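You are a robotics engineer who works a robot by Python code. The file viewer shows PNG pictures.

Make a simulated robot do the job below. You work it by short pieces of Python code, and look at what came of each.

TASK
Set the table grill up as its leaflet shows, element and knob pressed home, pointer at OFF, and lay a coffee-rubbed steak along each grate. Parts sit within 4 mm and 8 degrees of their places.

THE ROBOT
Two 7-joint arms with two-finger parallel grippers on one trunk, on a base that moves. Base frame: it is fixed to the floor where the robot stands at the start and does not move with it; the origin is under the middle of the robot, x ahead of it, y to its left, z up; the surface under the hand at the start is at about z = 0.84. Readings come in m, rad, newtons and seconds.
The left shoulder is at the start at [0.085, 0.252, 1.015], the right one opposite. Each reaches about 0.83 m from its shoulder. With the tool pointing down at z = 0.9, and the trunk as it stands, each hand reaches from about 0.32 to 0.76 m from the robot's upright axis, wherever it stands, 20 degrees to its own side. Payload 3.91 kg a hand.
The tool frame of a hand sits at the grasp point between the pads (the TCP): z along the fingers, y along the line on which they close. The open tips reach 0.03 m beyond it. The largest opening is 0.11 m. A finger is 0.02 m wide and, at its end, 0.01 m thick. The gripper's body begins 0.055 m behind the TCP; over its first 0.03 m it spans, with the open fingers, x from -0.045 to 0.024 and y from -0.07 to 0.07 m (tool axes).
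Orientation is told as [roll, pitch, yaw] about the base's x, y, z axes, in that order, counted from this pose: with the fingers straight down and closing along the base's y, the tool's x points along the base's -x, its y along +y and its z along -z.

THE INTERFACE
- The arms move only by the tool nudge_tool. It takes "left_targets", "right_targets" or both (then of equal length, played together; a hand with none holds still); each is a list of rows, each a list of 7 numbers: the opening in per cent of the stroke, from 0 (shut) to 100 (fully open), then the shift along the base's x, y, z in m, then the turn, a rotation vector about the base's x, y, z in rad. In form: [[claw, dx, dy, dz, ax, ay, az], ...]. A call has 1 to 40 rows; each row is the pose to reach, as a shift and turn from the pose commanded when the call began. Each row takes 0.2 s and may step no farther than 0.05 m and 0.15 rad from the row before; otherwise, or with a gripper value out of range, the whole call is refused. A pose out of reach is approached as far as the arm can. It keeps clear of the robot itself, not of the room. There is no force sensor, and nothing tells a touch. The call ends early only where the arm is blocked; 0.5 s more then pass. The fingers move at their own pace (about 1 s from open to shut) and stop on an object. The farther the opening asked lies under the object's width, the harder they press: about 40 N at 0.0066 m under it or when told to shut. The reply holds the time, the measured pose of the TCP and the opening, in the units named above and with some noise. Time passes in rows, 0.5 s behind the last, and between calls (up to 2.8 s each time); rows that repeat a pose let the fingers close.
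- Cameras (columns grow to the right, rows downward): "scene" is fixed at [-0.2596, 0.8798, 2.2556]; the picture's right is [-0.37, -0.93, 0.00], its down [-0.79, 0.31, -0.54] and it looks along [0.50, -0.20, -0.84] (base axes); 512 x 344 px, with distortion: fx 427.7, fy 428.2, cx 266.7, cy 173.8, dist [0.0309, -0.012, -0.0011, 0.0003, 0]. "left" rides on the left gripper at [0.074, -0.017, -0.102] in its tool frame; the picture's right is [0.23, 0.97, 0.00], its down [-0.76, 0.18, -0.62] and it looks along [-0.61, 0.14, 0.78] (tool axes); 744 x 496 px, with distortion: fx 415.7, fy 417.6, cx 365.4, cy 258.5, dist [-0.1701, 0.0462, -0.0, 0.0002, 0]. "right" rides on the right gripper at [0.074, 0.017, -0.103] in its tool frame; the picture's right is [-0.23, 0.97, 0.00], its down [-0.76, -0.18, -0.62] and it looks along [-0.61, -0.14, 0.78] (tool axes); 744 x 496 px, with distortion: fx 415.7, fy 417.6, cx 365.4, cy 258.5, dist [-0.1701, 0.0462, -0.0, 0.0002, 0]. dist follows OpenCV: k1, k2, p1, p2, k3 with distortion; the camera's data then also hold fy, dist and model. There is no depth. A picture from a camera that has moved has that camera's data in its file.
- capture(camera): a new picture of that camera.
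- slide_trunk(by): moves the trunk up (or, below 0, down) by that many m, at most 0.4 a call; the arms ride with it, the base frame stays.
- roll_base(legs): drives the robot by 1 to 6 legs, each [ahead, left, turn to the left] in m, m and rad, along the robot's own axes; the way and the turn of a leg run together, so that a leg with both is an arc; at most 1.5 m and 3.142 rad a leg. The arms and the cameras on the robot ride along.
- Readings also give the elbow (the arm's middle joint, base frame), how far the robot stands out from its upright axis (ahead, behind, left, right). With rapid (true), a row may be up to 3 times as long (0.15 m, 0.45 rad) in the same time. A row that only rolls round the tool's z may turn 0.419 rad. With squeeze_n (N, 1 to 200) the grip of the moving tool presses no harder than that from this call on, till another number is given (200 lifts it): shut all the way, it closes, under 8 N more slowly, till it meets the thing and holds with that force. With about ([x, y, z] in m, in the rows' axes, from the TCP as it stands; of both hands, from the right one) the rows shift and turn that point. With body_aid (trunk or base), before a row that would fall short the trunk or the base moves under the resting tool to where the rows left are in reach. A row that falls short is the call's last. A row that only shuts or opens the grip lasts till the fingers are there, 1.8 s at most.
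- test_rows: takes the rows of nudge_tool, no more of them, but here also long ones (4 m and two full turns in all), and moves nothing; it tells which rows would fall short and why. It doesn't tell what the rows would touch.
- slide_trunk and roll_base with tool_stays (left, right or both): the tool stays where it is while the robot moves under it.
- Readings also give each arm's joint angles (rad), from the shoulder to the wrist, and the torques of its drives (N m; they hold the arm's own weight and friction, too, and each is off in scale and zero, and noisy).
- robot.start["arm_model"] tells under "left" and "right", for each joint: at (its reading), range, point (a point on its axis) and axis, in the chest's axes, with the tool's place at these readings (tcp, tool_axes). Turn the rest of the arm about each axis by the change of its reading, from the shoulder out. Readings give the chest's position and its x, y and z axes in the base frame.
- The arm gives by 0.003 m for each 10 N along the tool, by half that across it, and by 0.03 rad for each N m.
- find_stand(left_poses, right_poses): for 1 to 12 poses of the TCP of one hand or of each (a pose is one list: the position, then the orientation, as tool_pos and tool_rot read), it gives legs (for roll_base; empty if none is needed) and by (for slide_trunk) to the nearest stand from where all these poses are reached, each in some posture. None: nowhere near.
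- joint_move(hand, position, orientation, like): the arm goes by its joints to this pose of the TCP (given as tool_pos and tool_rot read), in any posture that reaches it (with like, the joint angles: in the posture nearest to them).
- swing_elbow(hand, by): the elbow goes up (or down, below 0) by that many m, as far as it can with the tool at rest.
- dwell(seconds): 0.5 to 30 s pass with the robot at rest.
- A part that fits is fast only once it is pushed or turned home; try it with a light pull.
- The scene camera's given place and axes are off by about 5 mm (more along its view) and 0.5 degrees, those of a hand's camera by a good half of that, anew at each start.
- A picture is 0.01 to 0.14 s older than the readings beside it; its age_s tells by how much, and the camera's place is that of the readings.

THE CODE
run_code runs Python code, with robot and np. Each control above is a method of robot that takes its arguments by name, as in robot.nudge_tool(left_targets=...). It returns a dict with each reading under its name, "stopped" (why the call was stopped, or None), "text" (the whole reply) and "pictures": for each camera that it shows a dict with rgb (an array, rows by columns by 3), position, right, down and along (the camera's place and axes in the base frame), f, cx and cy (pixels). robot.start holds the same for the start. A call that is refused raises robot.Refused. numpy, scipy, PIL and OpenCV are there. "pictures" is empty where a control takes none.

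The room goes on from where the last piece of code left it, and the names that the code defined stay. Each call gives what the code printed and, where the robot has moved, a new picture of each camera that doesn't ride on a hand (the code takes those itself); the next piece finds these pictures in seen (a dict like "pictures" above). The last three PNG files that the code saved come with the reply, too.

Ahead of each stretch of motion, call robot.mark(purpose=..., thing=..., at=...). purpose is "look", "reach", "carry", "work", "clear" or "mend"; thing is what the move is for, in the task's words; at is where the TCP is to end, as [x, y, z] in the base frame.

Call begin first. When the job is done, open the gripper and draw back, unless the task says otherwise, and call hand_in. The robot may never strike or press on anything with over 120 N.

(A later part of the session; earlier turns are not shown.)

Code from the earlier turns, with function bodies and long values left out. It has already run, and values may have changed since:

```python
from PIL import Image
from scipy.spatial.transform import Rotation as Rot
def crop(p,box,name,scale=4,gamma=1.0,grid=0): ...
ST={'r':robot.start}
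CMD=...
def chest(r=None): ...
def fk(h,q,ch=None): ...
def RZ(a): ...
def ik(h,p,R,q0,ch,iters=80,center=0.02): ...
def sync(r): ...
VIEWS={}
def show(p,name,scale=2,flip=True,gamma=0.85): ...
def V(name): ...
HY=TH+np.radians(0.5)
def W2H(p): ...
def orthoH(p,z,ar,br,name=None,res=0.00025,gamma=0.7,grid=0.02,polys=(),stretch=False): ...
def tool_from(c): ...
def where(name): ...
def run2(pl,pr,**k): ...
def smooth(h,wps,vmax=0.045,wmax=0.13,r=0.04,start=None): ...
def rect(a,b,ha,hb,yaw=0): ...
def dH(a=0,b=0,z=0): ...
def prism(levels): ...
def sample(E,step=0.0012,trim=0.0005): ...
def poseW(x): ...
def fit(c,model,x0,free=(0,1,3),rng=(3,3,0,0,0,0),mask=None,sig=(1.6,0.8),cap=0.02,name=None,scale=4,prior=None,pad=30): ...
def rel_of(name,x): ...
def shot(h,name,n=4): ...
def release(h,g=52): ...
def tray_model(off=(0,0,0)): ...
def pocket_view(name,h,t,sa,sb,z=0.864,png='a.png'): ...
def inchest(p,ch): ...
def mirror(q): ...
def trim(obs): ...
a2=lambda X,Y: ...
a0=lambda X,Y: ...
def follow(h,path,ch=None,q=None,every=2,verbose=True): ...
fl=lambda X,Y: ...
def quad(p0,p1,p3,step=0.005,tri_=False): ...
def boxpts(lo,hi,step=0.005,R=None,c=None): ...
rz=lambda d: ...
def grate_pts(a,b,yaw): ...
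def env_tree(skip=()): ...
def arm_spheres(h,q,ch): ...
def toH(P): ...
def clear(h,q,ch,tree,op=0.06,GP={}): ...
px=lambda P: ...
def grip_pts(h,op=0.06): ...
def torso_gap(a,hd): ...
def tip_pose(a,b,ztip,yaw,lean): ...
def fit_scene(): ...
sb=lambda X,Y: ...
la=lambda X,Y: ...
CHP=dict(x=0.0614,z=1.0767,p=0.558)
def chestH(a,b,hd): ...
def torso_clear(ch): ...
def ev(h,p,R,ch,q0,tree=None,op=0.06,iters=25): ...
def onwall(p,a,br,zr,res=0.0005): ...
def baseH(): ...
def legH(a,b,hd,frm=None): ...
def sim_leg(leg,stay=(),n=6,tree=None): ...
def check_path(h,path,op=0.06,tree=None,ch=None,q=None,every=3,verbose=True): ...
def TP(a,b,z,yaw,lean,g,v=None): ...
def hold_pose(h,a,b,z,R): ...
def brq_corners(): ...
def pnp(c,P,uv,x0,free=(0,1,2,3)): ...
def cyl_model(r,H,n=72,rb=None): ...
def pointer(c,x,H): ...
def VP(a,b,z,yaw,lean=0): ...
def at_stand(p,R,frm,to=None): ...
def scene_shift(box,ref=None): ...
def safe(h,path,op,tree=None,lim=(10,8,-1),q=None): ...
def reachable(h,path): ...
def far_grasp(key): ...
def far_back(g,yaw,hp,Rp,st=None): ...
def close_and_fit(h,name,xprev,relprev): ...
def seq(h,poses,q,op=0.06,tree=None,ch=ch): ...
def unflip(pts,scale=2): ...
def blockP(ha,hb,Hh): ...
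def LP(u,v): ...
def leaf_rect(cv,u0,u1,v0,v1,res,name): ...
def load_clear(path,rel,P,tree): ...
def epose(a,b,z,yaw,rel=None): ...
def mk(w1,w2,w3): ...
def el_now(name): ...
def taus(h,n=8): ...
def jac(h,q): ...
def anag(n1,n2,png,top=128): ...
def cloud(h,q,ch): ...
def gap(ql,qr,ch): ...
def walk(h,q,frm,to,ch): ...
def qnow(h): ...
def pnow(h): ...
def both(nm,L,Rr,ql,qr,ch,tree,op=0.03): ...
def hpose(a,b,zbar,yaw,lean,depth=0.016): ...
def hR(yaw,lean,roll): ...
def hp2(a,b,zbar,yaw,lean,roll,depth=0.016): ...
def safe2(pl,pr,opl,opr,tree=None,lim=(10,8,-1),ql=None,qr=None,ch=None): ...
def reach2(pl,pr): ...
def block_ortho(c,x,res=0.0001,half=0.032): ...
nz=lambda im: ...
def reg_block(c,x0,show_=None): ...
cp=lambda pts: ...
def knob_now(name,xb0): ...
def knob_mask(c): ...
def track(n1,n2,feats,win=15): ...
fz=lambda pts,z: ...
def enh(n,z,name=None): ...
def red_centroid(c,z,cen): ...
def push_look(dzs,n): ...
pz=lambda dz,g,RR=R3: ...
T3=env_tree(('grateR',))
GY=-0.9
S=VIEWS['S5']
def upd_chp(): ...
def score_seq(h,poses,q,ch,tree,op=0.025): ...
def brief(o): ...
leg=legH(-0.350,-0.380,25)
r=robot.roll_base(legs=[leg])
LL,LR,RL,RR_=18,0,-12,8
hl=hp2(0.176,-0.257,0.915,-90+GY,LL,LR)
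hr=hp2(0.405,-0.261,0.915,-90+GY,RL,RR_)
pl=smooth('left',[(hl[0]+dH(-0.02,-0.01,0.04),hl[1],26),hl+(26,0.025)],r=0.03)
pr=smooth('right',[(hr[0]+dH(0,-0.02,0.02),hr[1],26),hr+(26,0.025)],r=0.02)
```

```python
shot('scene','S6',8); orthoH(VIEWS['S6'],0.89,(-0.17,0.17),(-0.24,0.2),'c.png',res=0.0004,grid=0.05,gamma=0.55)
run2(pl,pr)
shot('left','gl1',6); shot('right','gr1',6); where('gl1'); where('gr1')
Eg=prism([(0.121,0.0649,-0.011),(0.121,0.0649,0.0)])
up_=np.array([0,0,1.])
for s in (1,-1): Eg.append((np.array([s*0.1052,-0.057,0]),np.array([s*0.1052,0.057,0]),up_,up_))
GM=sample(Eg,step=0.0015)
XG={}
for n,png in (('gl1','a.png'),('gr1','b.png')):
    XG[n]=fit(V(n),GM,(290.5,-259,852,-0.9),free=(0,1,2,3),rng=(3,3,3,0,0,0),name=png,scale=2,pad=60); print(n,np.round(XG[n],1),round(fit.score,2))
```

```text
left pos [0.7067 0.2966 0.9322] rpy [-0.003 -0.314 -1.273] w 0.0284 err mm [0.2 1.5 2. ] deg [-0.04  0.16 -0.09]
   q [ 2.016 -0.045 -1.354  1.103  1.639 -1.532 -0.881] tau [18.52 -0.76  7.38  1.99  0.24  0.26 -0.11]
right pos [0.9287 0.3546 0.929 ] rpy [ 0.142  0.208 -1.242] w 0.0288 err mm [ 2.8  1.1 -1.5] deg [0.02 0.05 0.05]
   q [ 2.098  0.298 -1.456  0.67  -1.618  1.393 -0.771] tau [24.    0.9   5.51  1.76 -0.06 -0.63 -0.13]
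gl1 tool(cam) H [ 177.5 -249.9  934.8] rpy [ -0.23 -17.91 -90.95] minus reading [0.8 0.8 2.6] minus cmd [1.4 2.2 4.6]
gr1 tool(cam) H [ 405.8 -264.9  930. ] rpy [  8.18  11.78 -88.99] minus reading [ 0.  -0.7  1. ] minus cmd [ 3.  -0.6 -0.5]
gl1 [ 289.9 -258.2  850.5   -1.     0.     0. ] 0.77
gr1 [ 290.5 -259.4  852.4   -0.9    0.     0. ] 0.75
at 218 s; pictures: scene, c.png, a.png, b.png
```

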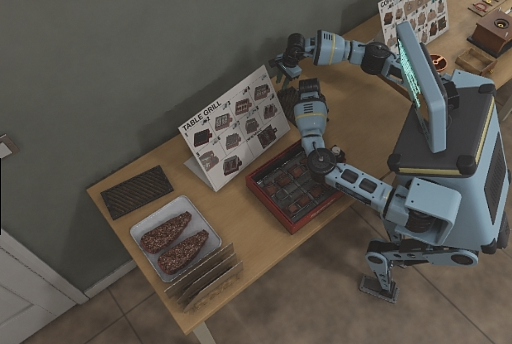

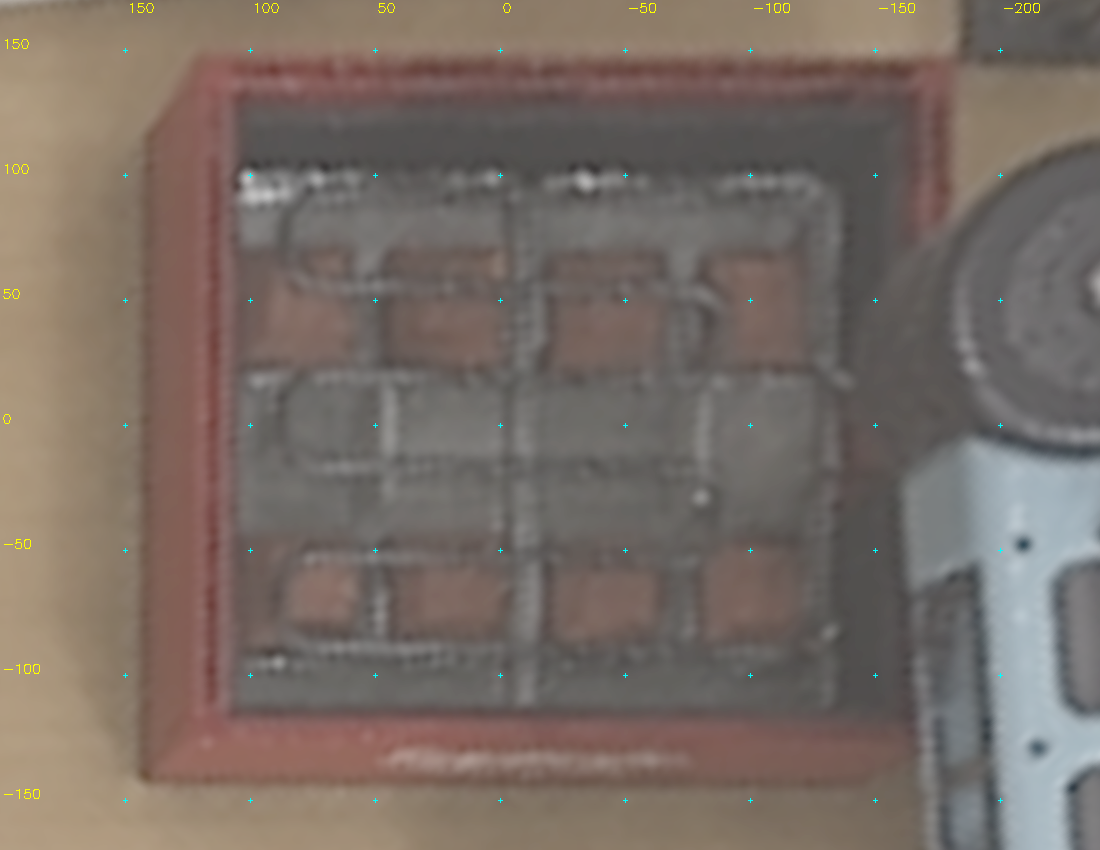

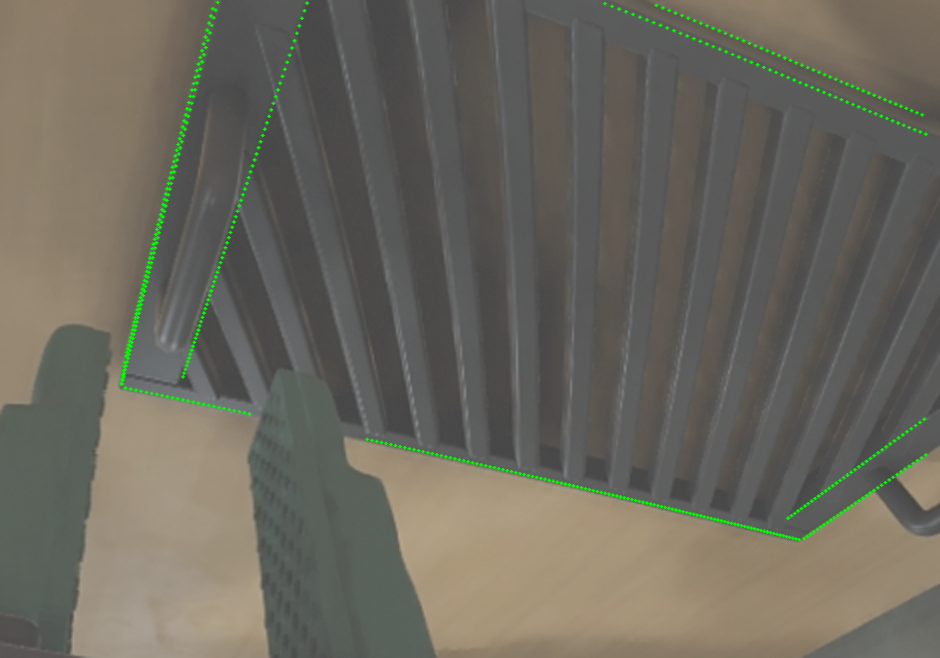

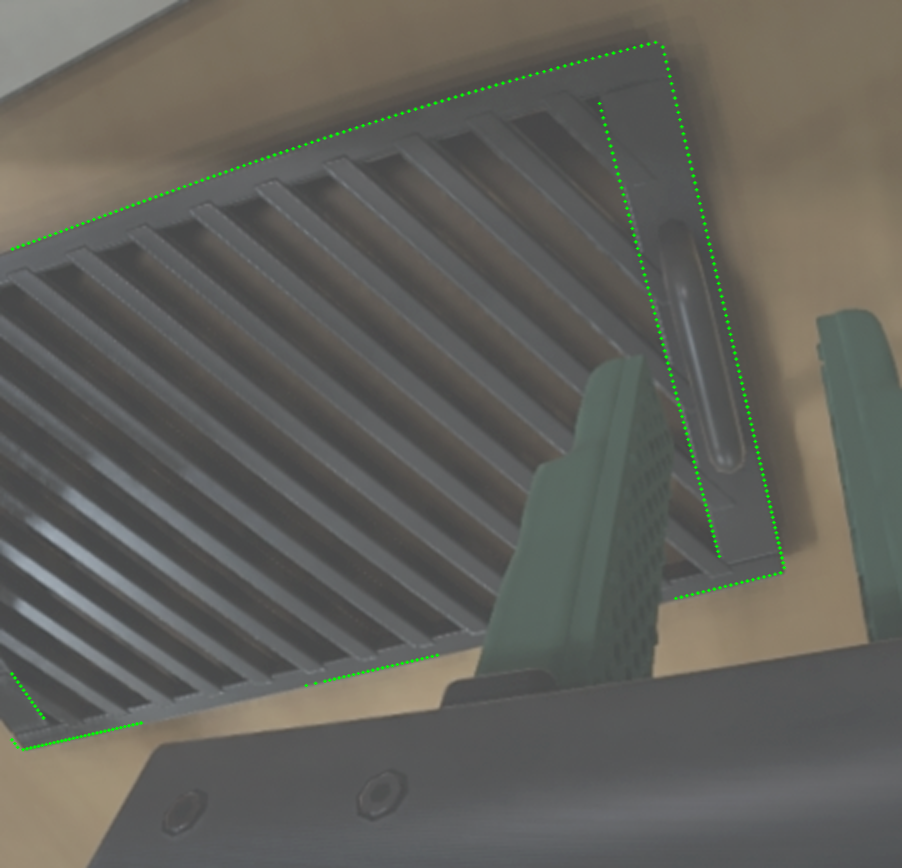

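```python
def bar_of(x,s):
    t,Rg=poseW(x); return t+Rg@np.array([s*0.1144,0,0.024])
def bar_in_tool(name,x,s):
    tp,tR=tool_from(V(name)); return tR.T@(bar_of(x,s)-tp)
tg={}
for h,n,s in (('left','gl1',-1),('right','gr1',1)):
    tp,tR=tool_from(V(n)); want=bar_of(XG[n],s)-CMD[h]['R'][:,2]*0.016; off=tp-CMD[h]['p']; off=off*0.8
    tg[h]=want-off; print(h,np.round(W2H(tg[h])*1000,1))
pl=smooth('left',[(tg['left']+[0,0,0.012],None,26,0.02),(tg['left'],None,26,0.012)],r=0.003); pr=smooth('right',[(tg['right']+[0,0,0.012],None,26,0.02),(tg['right'],None,26,0.012)],r=0.003)
if safe2(pl,pr,0.03,0.03,tree=T3) and reach2(pl,pr):
    run2(pl,pr)
    for h,n,s,m,png in (('left','gl2',-1,'gl1','a.png'),('right','gr2',1,'gr1','b.png')):
        shot(h,n,5); XG[n]=fit(V(n),GM,XG[m],free=(0,1,2,3),rng=(2,2,2,0,0,0),name=png,scale=2,pad=60); print(n,np.round(XG[n],1),round(fit.score,2),'bar in tool',np.round(bar_in_tool(n,XG[n],s)*1000,1))
```

```text
left [ 174.5 -253.1  886.1]
right [ 400.3 -263.9  892.3]
safe gap 84
   left {'arm': (76, 'housing', 2), 'body': (29, 'housing', 2), 'fing': (80, 'housing', 2), 'self': 216, 'm': 0.37, 'err': 0}
   right {'arm': (100, 'leaflet', 2), 'body': (42, 'leaflet', 0), 'fing': (98, 'leaflet', 2), 'self': 269, 'm': 0.64, 'err': 0}
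left pos [0.7053 0.2936 0.8872] rpy [-0.004 -0.315 -1.272] w 0.0284 err mm [-0.1 -0.   1.1] deg [-0.11  0.19 -0.05]
   q [ 1.941 -0.04  -1.384  1.119  1.585 -1.477 -0.887] tau [18.22 -1.48  7.39  2.14  0.32  0.17 -0.18]
right pos [0.925  0.3526 0.8924] rpy [ 0.142  0.208 -1.242] w 0.0288 err mm [ 1.5 -0.5  0.1] deg [0.02 0.05 0.05]
   q [ 2.04   0.318 -1.466  0.716 -1.635  1.335 -0.749] tau [23.82  0.55  5.46  1.45  0.01 -0.54 -0.17]
gl2 [ 290.5 -258.1  851.4   -1.     0.     0. ] 0.72 bar in tool [ 1.4  1.6 15.7]
gr2 [ 291.6 -258.1  853.1   -1.     0.     0. ] 0.72 bar in tool [ 0.4  0.2 17.8]
at 219 s; pictures: scene, a.png, b.png
```

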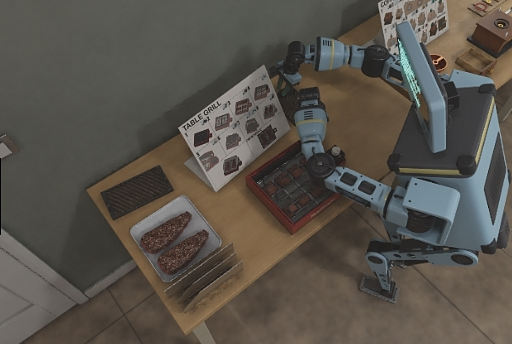

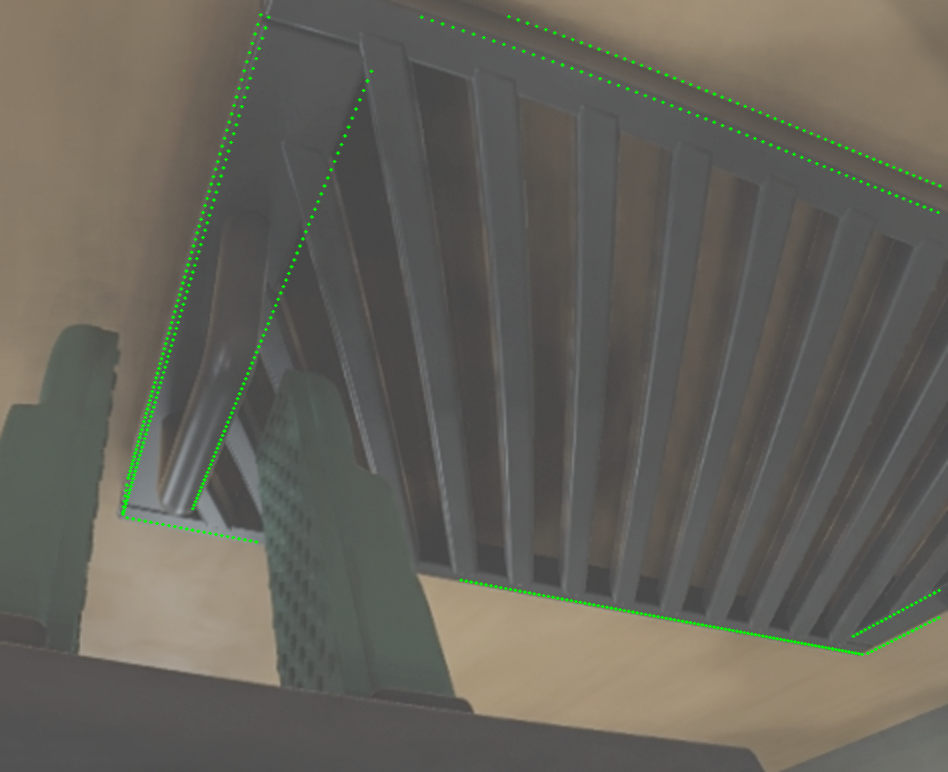

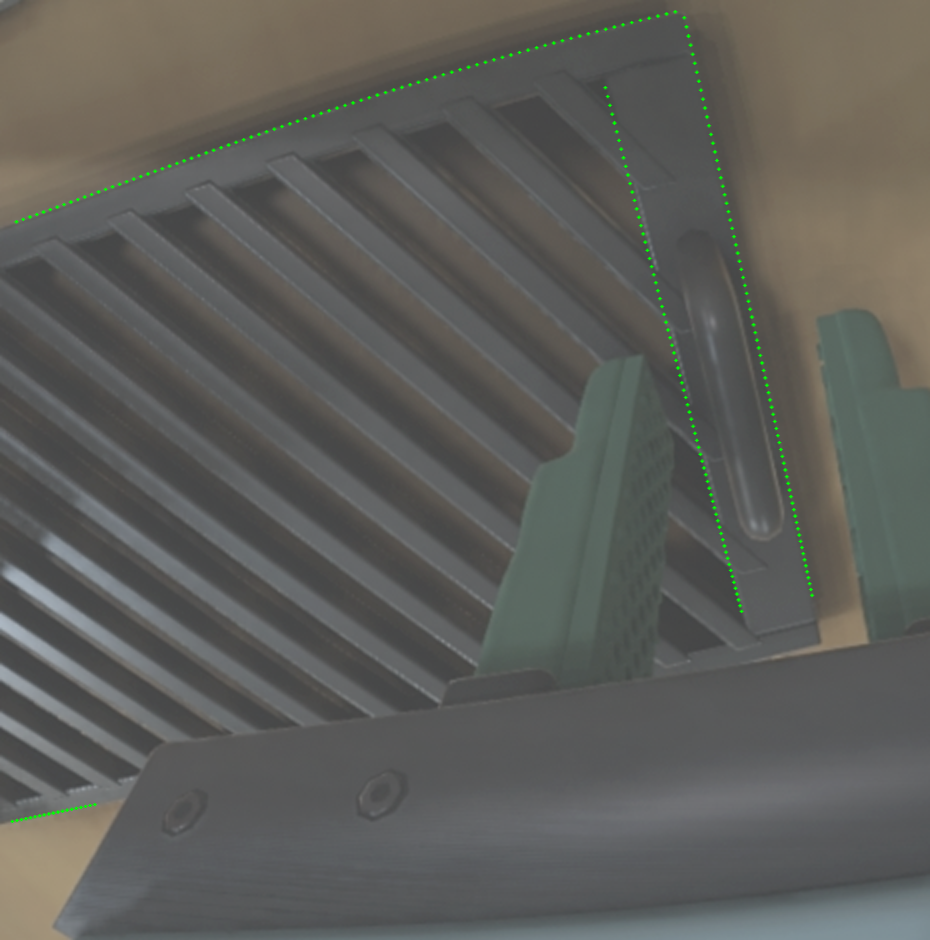

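```python
run2([(CMD['left']['p']+dH(0.0014,0,0),CMD['left']['R'],0)],[(CMD['right']['p'],CMD['right']['R'],0)],squeeze_n=200)
if ST['r']['left_gripper_width']>0.012 or ST['r']['right_gripper_width']>0.012: run2([(CMD['left']['p'],CMD['left']['R'],0)]*2,[(CMD['right']['p'],CMD['right']['R'],0)]*2)
GREL={}
for h,n,s,m,png in (('left','gl3',-1,'gl2','a.png'),('right','gr3',1,'gr2','b.png')):
    shot(h,n,5); XG[n]=fit(V(n),GM,XG[m],free=(0,1,2,3),rng=(2,2,2,0,0,0),name=png,scale=2,pad=60); print(n,np.round(XG[n],1),round(fit.score,2),'bar in tool',np.round(bar_in_tool(n,XG[n],s)*1000,1)); GREL[h]=rel_of(n,XG[n])
GCL=np.array([[x,y,z] for x in np.linspace(-0.121,0.121,25) for y in np.linspace(-0.065,0.065,14) for z in (-0.011,0)])
def gframe(a,b,z,yaw): return poseW([a,b,z,yaw,0,0])
def two_paths(g0,wps,vmax=0.04,wmax=0.1,r=0.04):
    """rigid motion of both hands with the grate; g0 and waypoints are grate poses (a,b,z,yaw[,step])"""
    t0,R0=gframe(*g0); gp=smooth('left',[gframe(*w[:4])+((0,w[4]) if len(w)>4 else (0,)) for w in wps],vmax=vmax,wmax=wmax,r=r,start=dict(p=t0,R=R0,g=0))
    out={h:[(t+Rg@R0.T@(CMD[h]['p']-t0),Rg@R0.T@CMD[h]['R'],0) for t,Rg,_ in gp] for h in ('left','right')}
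    return out['left'],out['right'],gp
def grate_clear(gp,tree):
    o=[]
    for t,Rg,_ in gp:
        d,j=tree[0].query(toH(GCL@Rg.T+t)); k=np.argmin(d); o.append((round(d[k]*1000),str(tree[1][j[k]])[:2]))
    return o
G0=(290.8,-258.4,852,-1.0)
pl,pr,gp=two_paths(G0,[(290,-260,872,-1,0.015),(270,-268,965,-1),(140,-262,975,0),(0,-75,972,0),(0,-67,945,0,0.02),(0,-67,934,0,0.012)])
print(len(pl),safe2(pl,pr,0.008,0.008,tree=T3),reach2(pl,pr)); print(grate_clear(gp,T3))
```

```text
left pos [0.7065 0.294  0.8876] rpy [-0.003 -0.313 -1.27 ] w 0.0074 err mm [-0.2 -0.   1.5] deg [0.02 0.18 0.08]
   q [ 1.941 -0.045 -1.384  1.107  1.585 -1.477 -0.894] tau [18.62 -1.92  7.67  2.53  0.58  0.44 -0.12]
right pos [0.9241 0.353  0.8922] rpy [ 0.142  0.208 -1.242] w 0.0076 err mm [ 0.6 -0.1 -0.1] deg [0.02 0.05 0.05]
   q [ 2.04   0.319 -1.466  0.717 -1.635  1.335 -0.747] tau [24.45  1.23  5.61  1.47 -0.26 -0.69 -0.16]
gl3 [ 291.8 -257.6  850.7   -1.1    0.     0. ] 0.74 bar in tool [ 0.7  0.1 15.9]
gr3 [ 291.7 -257.8  852.    -0.8    0.     0. ] 0.75 bar in tool [ 0.4  1.2 18.3]
safe gap 86
   left {'arm': (76, 'housing', 0), 'body': (43, 'housing', 0), 'fing': (21, 'housing', 15), 'self': 86, 'm': 0.18, 'err': 0}
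   right {'arm': (103, 'leaflet', 0), 'body': (36, 'leaflet', 1), 'fing': (27, 'housing', 15), 'self': 184, 'm': 0.42, 'err': 0}
16 True True
[(27, 'le'), (32, 'le'), (38, 'le'), (42, 'le'), (43, 'le'), (41, 'le'), (31, 'bl'), (26, 'bl'), (25, 'bl'), (25, 'bl'), (24, 'bl'), (24, 'bl'), (25, 'bl'), (32, 'bl'), (19, 'ho'), (7, 'ho')]
at 220 s; pictures: scene, a.png, b.png
```

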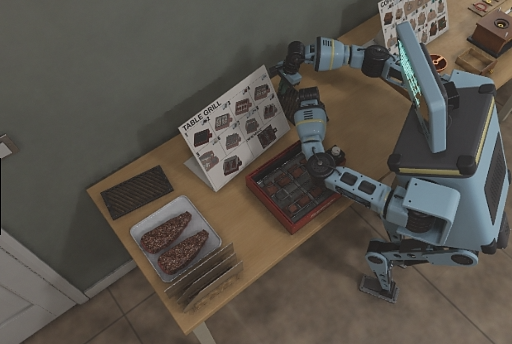

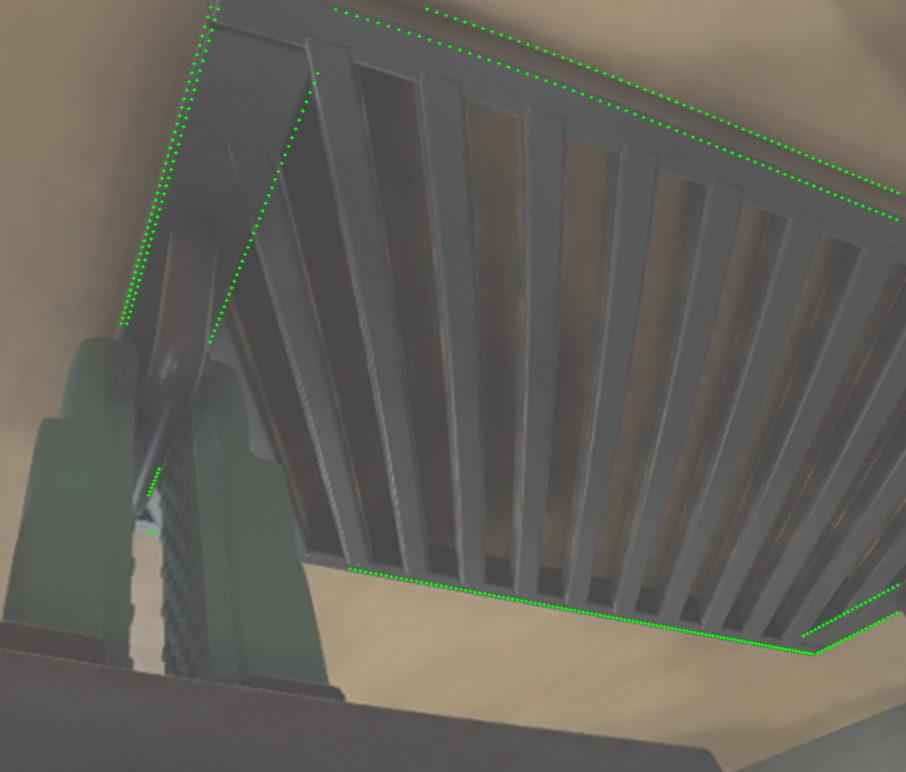

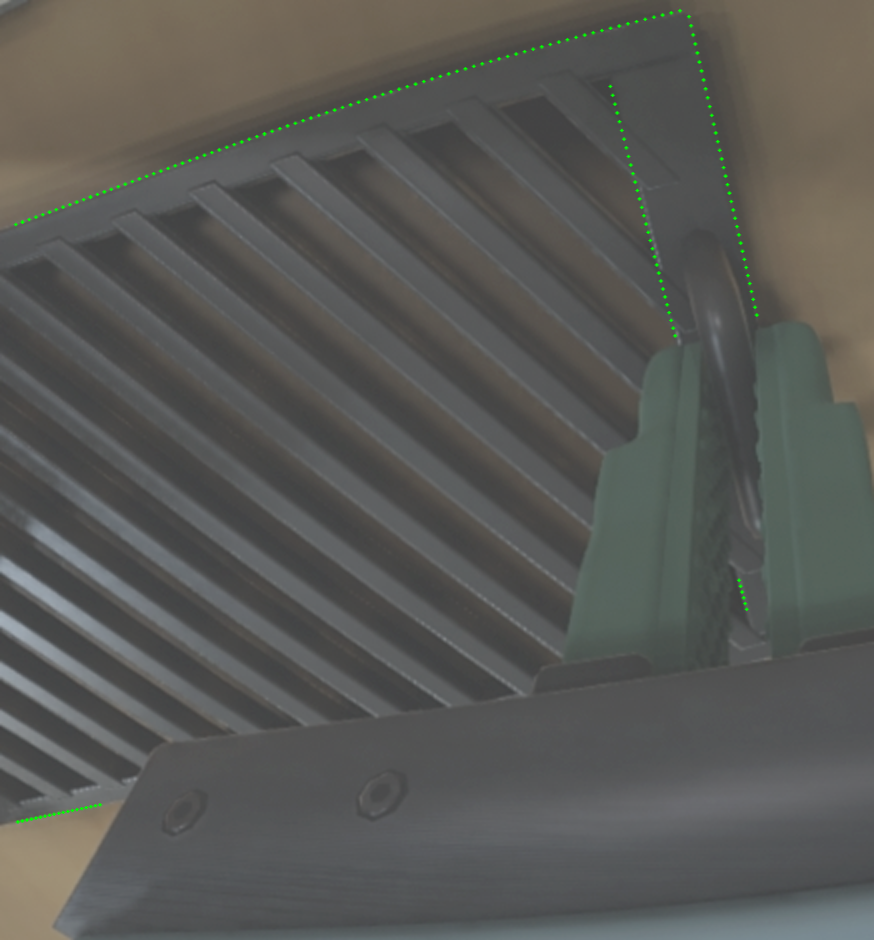

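```python
robot.mark(purpose='carry',thing='grate',at=(pr[-1][0]-[0,0,0.019]).tolist())
run2(pl,pr)
def g_now(h,n):
    tp,tR=tool_from(V(n)); Rb=RZ(-HY)@tR@GREL[h][1]; e=Rot.from_matrix(Rb).as_euler('xyz',degrees=True)
    return np.r_[W2H(tp+tR@GREL[h][0])*1000,e[2],e[0],e[1]]
for h,n,png in (('left','gl4','a.png'),('right','gr4','b.png')):
    shot(h,n,6); x0=g_now(h,n); XG[n]=x0; print(n,np.round(x0,1))
    show(V(n),png,gamma=0.6)
```

```text
left pos [0.3736 0.3851 0.9688] rpy [-0.005 -0.307 -1.26 ] w 0.0074 err mm [2.1 0.8 0.7] deg [ 0.31  0.39 -0.38]
   q [ 1.827  0.983 -1.066  2.334  1.854 -1.634 -0.646] tau [12.54  1.84  7.52  0.8   0.69  0.18 -0.08]
right pos [0.5874 0.4469 0.9721] rpy [ 0.139  0.207 -1.228] w 0.0076 err mm [ 0.2 -0.2 -2.2] deg [-0.09  0.19 -0.11]
   q [ 2.183  0.019 -1.504  1.326 -1.67   1.475  0.161] tau [21.77  2.22  9.32 -0.4  -0.83 -0.47 -0.34]
gl4 [  0.4 -67.7 931.8  -0.5   0.2   0.2]
gr4 [  0.9 -66.6 933.5   0.   -0.2   0.3]
at 224 s; pictures: scene, a.png, b.png
```

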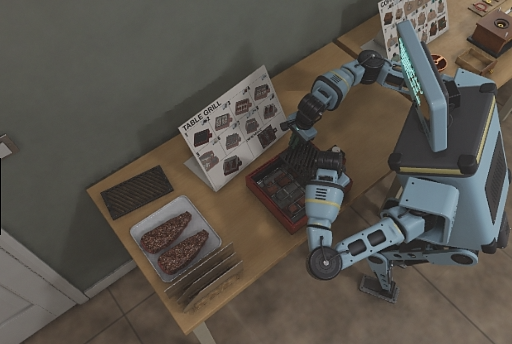

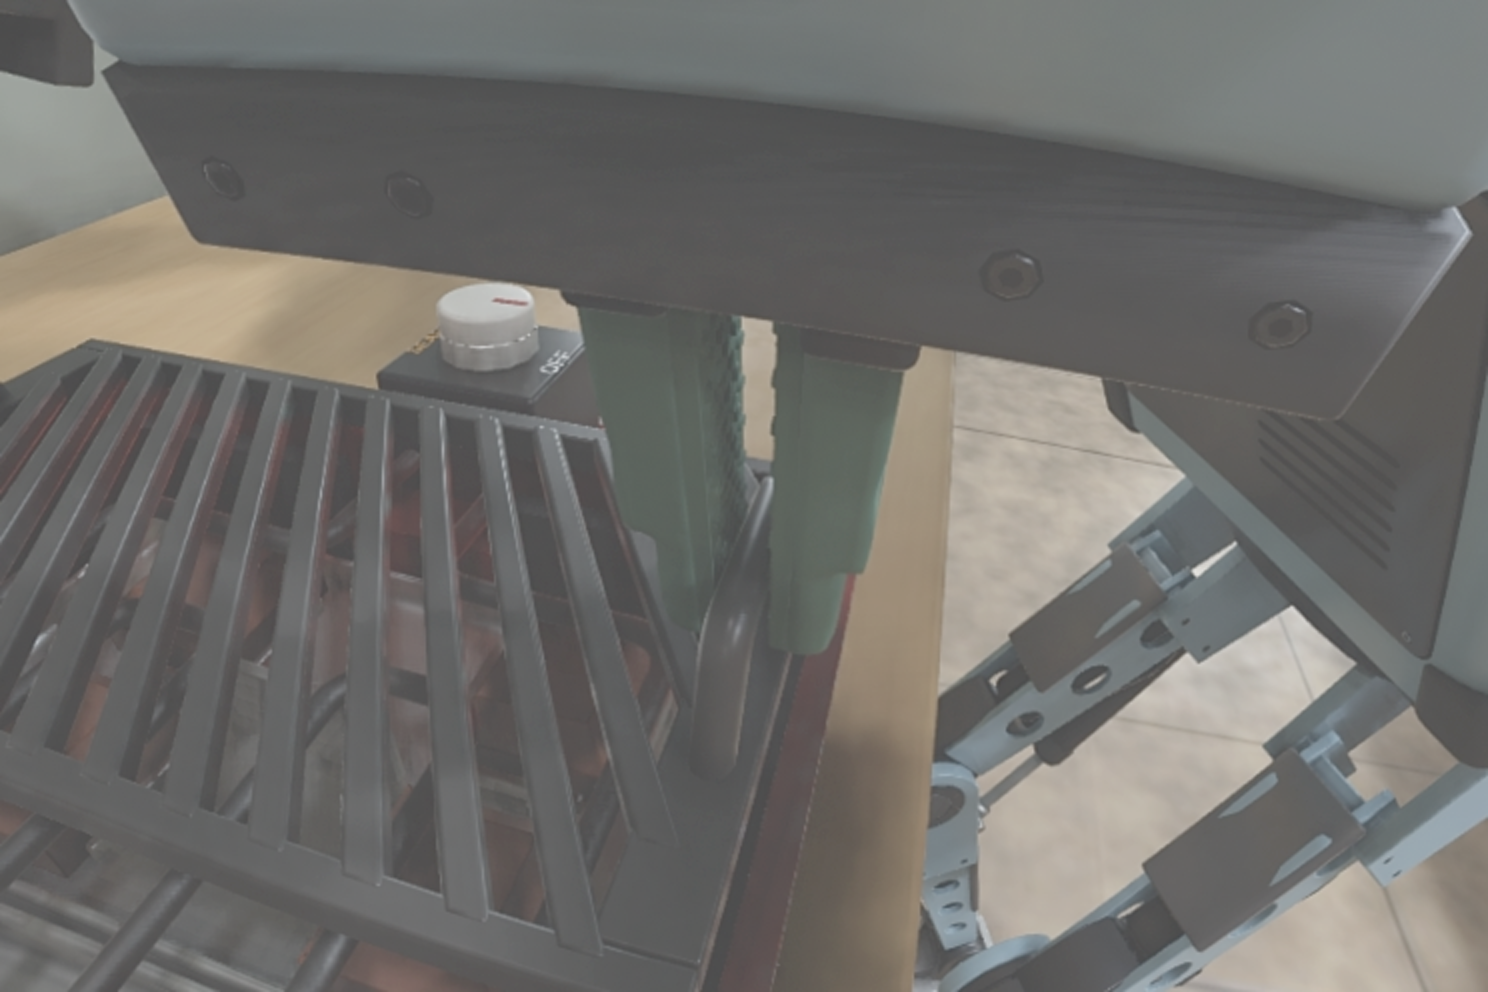

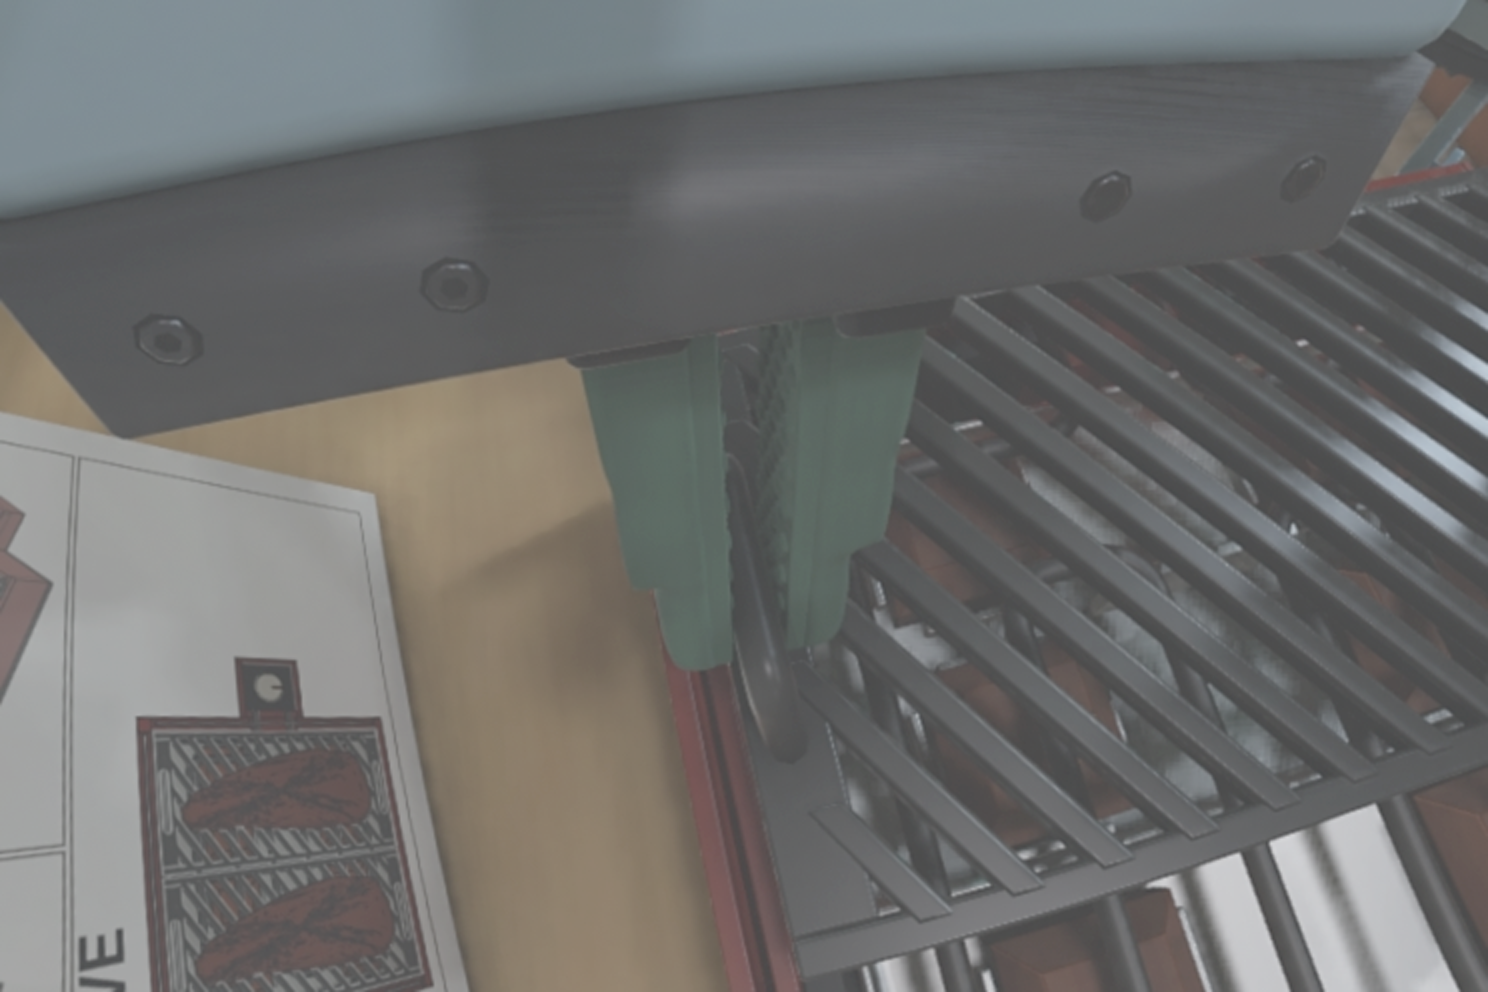

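```python
def g_check(nl,nr,sb,zl=0.9155,zr=0.9155):
    br=(-0.15,0.02) if sb<0 else (-0.02,0.15); ims=[]
    for h,n,ar,z in (('right',nr,(0.095,0.145),zr),('left',nl,(-0.145,-0.095),zl)):
        x=XG[n]; ims.append(orthoH(V(n),z,ar,br,None,res=0.00012,grid=0.01,gamma=0.55,polys=[rect(x[0]/1000,x[1]/1000,0.121,0.0649,x[3])]))
    Image.fromarray(np.vstack(ims)).save('a.png')
g_check('gl4','gr4',-1)
for h,n in (('left','gl4'),('right','gr4')):
    x=fit(V(n),GM,XG[n],free=(0,1,2,3,4),rng=(1,1,1,0,0,0),prior=np.array([3,3,3,2,2,2])); print(n,np.round(x,1),round(fit.score,2),np.round(W2H(V(n)['position'])*1000))
leaf_rect(V('gr4'),0.6,0.95,0.0,0.36,0.0001,'b.png');
```

```text
gl4 [ -0.6 -67.2 932.2  -0.4  -0.4   0.2] 0.81 [-131.   40. 1046.]
gr4 [  1.  -66.7 934.   -0.3  -0.1   0.3] 0.83 [ 112.  -21. 1088.]
at 224 s; pictures: a.png, b.png
```

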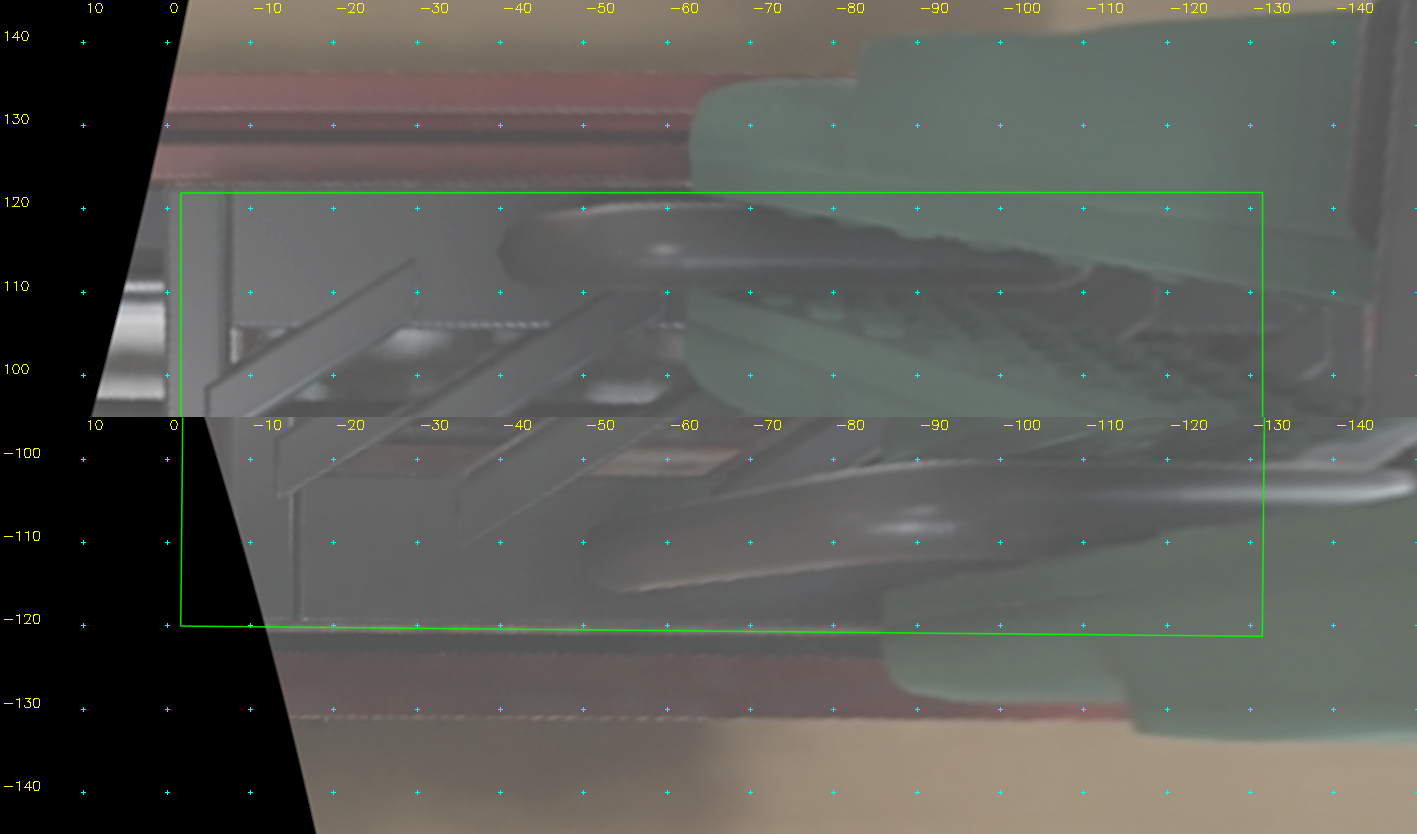

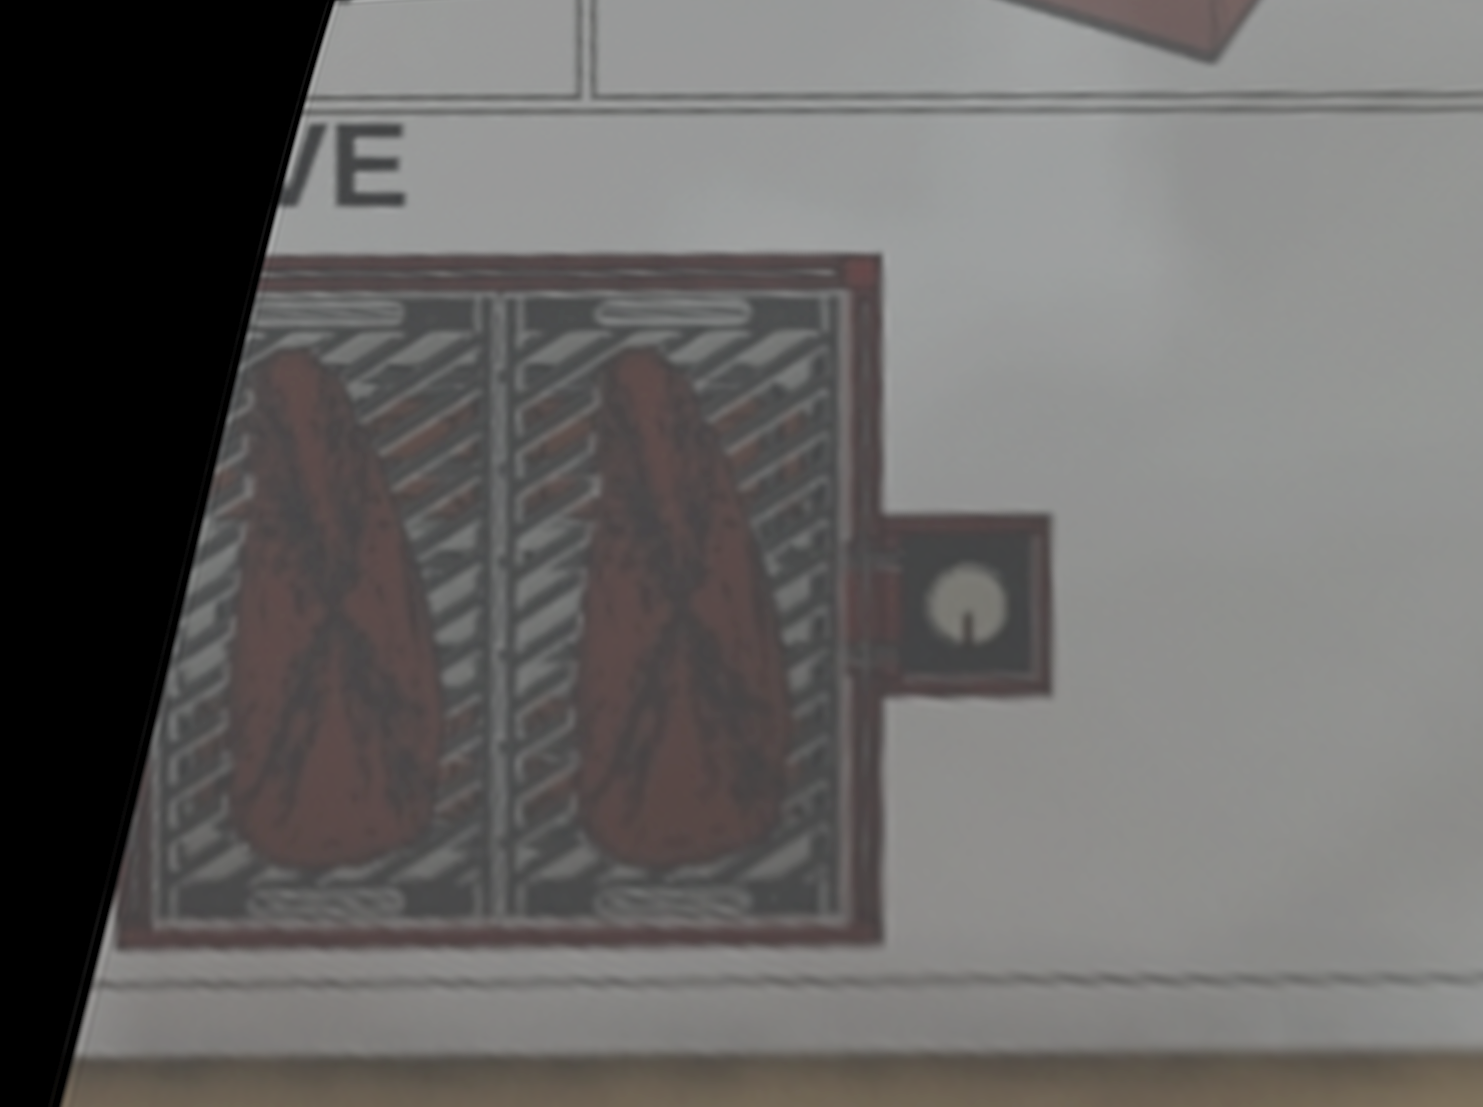

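```python
pl,pr,gp=two_paths((0.5,-67,933,-0.35),[(-0.2,-67,928,0,0.006),(-0.2,-67,913.5,0,0.006)],r=0.001)
run2(pl,pr)
for h,n in (('left','gl5'),('right','gr5')):
    shot(h,n,6); x0=g_now(h,n); XG[n]=x0; print(n,np.round(x0,1))
g_check('gl5','gr5',-1)
```

```text
left pos [0.3716 0.3843 0.9498] rpy [-0.002 -0.31  -1.25 ] w 0.0074 err mm [0.5 0.9 1.2] deg [ 0.19  0.18 -0.1 ]
   q [ 1.782  0.995 -1.087  2.349  1.801 -1.602 -0.649] tau [11.48  1.92  7.72  0.82  0.37  0.46 -0.19]
right pos [0.5871 0.4483 0.954 ] rpy [ 0.138  0.203 -1.219] w 0.0076 err mm [ 0.7  0.8 -0.8] deg [-0.33  0.16  0.07]
   q [ 2.157  0.019 -1.522  1.33  -1.691  1.452  0.161] tau [21.35  0.46  8.9   0.35 -0.4  -0.67 -0.14]
gl5 [ -0.7 -67.1 912.8  -0.    0.    0.2]
gr5 [  0.  -65.8 915.6   0.5  -0.2   0.3]
at 225 s; pictures: scene, a.png
```

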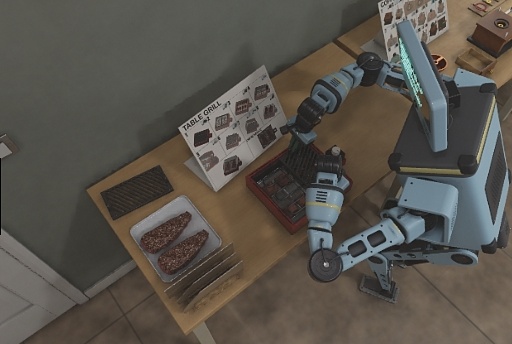

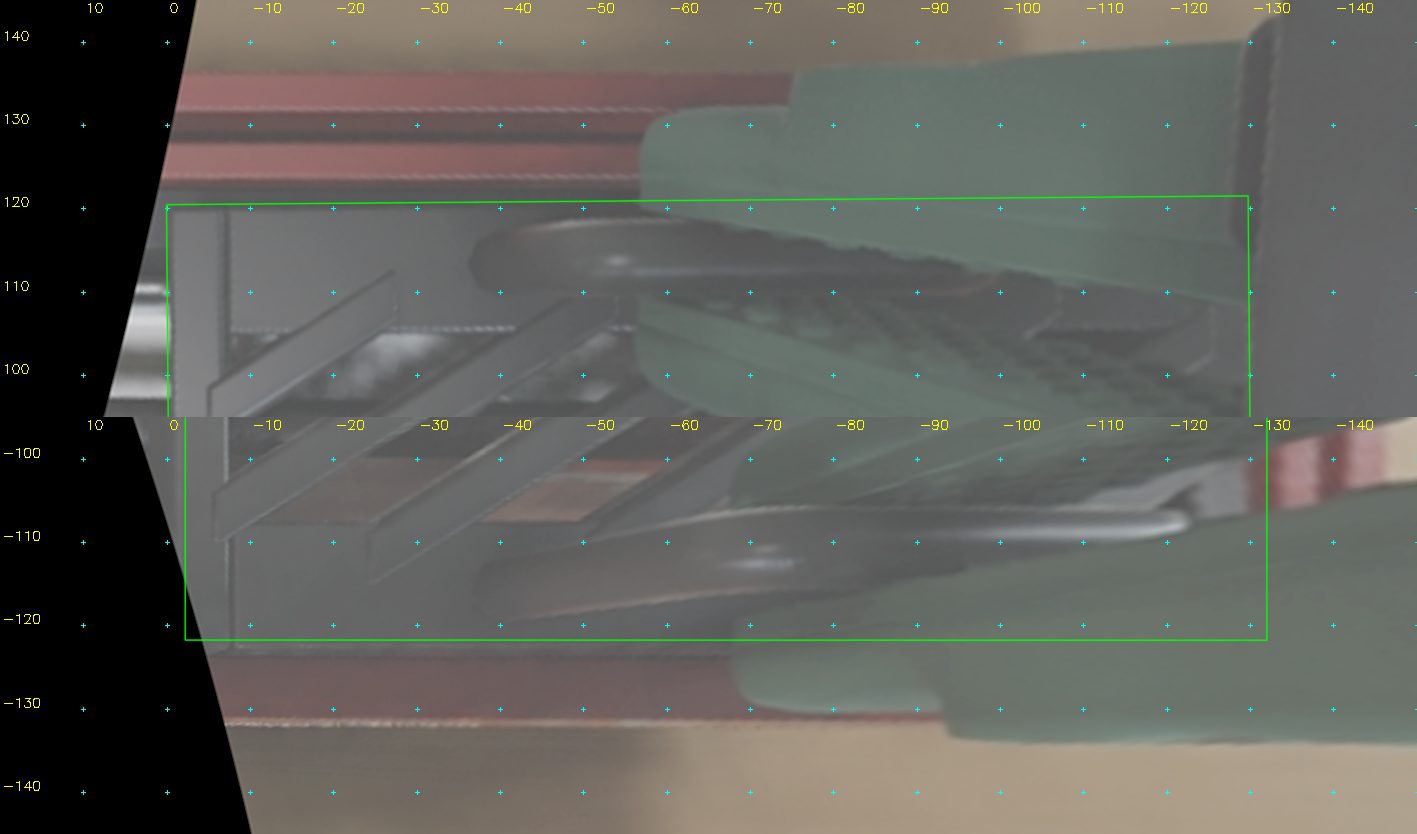

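```python
pl,pr,gp=two_paths((0,-67,914,0),[(0.7,-67.2,911.5,0,0.006)],r=0.001)
run2(pl,pr)
for h,n in (('left','gl6'),('right','gr6')):
    shot(h,n,6); x0=g_now(h,n); XG[n]=x0; print(n,np.round(x0,1))
g_check('gl6','gr6',-1,zl=0.9125)
```

```text
left pos [0.3716 0.3843 0.9495] rpy [-0.002 -0.31  -1.25 ] w 0.0074 err mm [-0.2  0.9  3.4] deg [ 0.19  0.18 -0.1 ]
   q [ 1.78   0.995 -1.086  2.349  1.799 -1.6   -0.651] tau [ 9.63  1.11  5.85  1.4   0.62  0.17 -0.08]
right pos [0.587  0.4484 0.954 ] rpy [ 0.14   0.203 -1.219] w 0.0076 err mm [-0.1  0.8  1.7] deg [-0.29  0.06  0.04]
   q [ 2.155  0.017 -1.524  1.328 -1.691  1.45   0.159] tau [19.03  2.22  7.5   0.05 -0.4  -0.35 -0.31]
gl6 [ -0.7 -67.  912.7   0.    0.    0.1]
gr6 [ -0.  -65.8 915.4   0.5  -0.2   0.3]
at 225 s; pictures: scene, a.png
```

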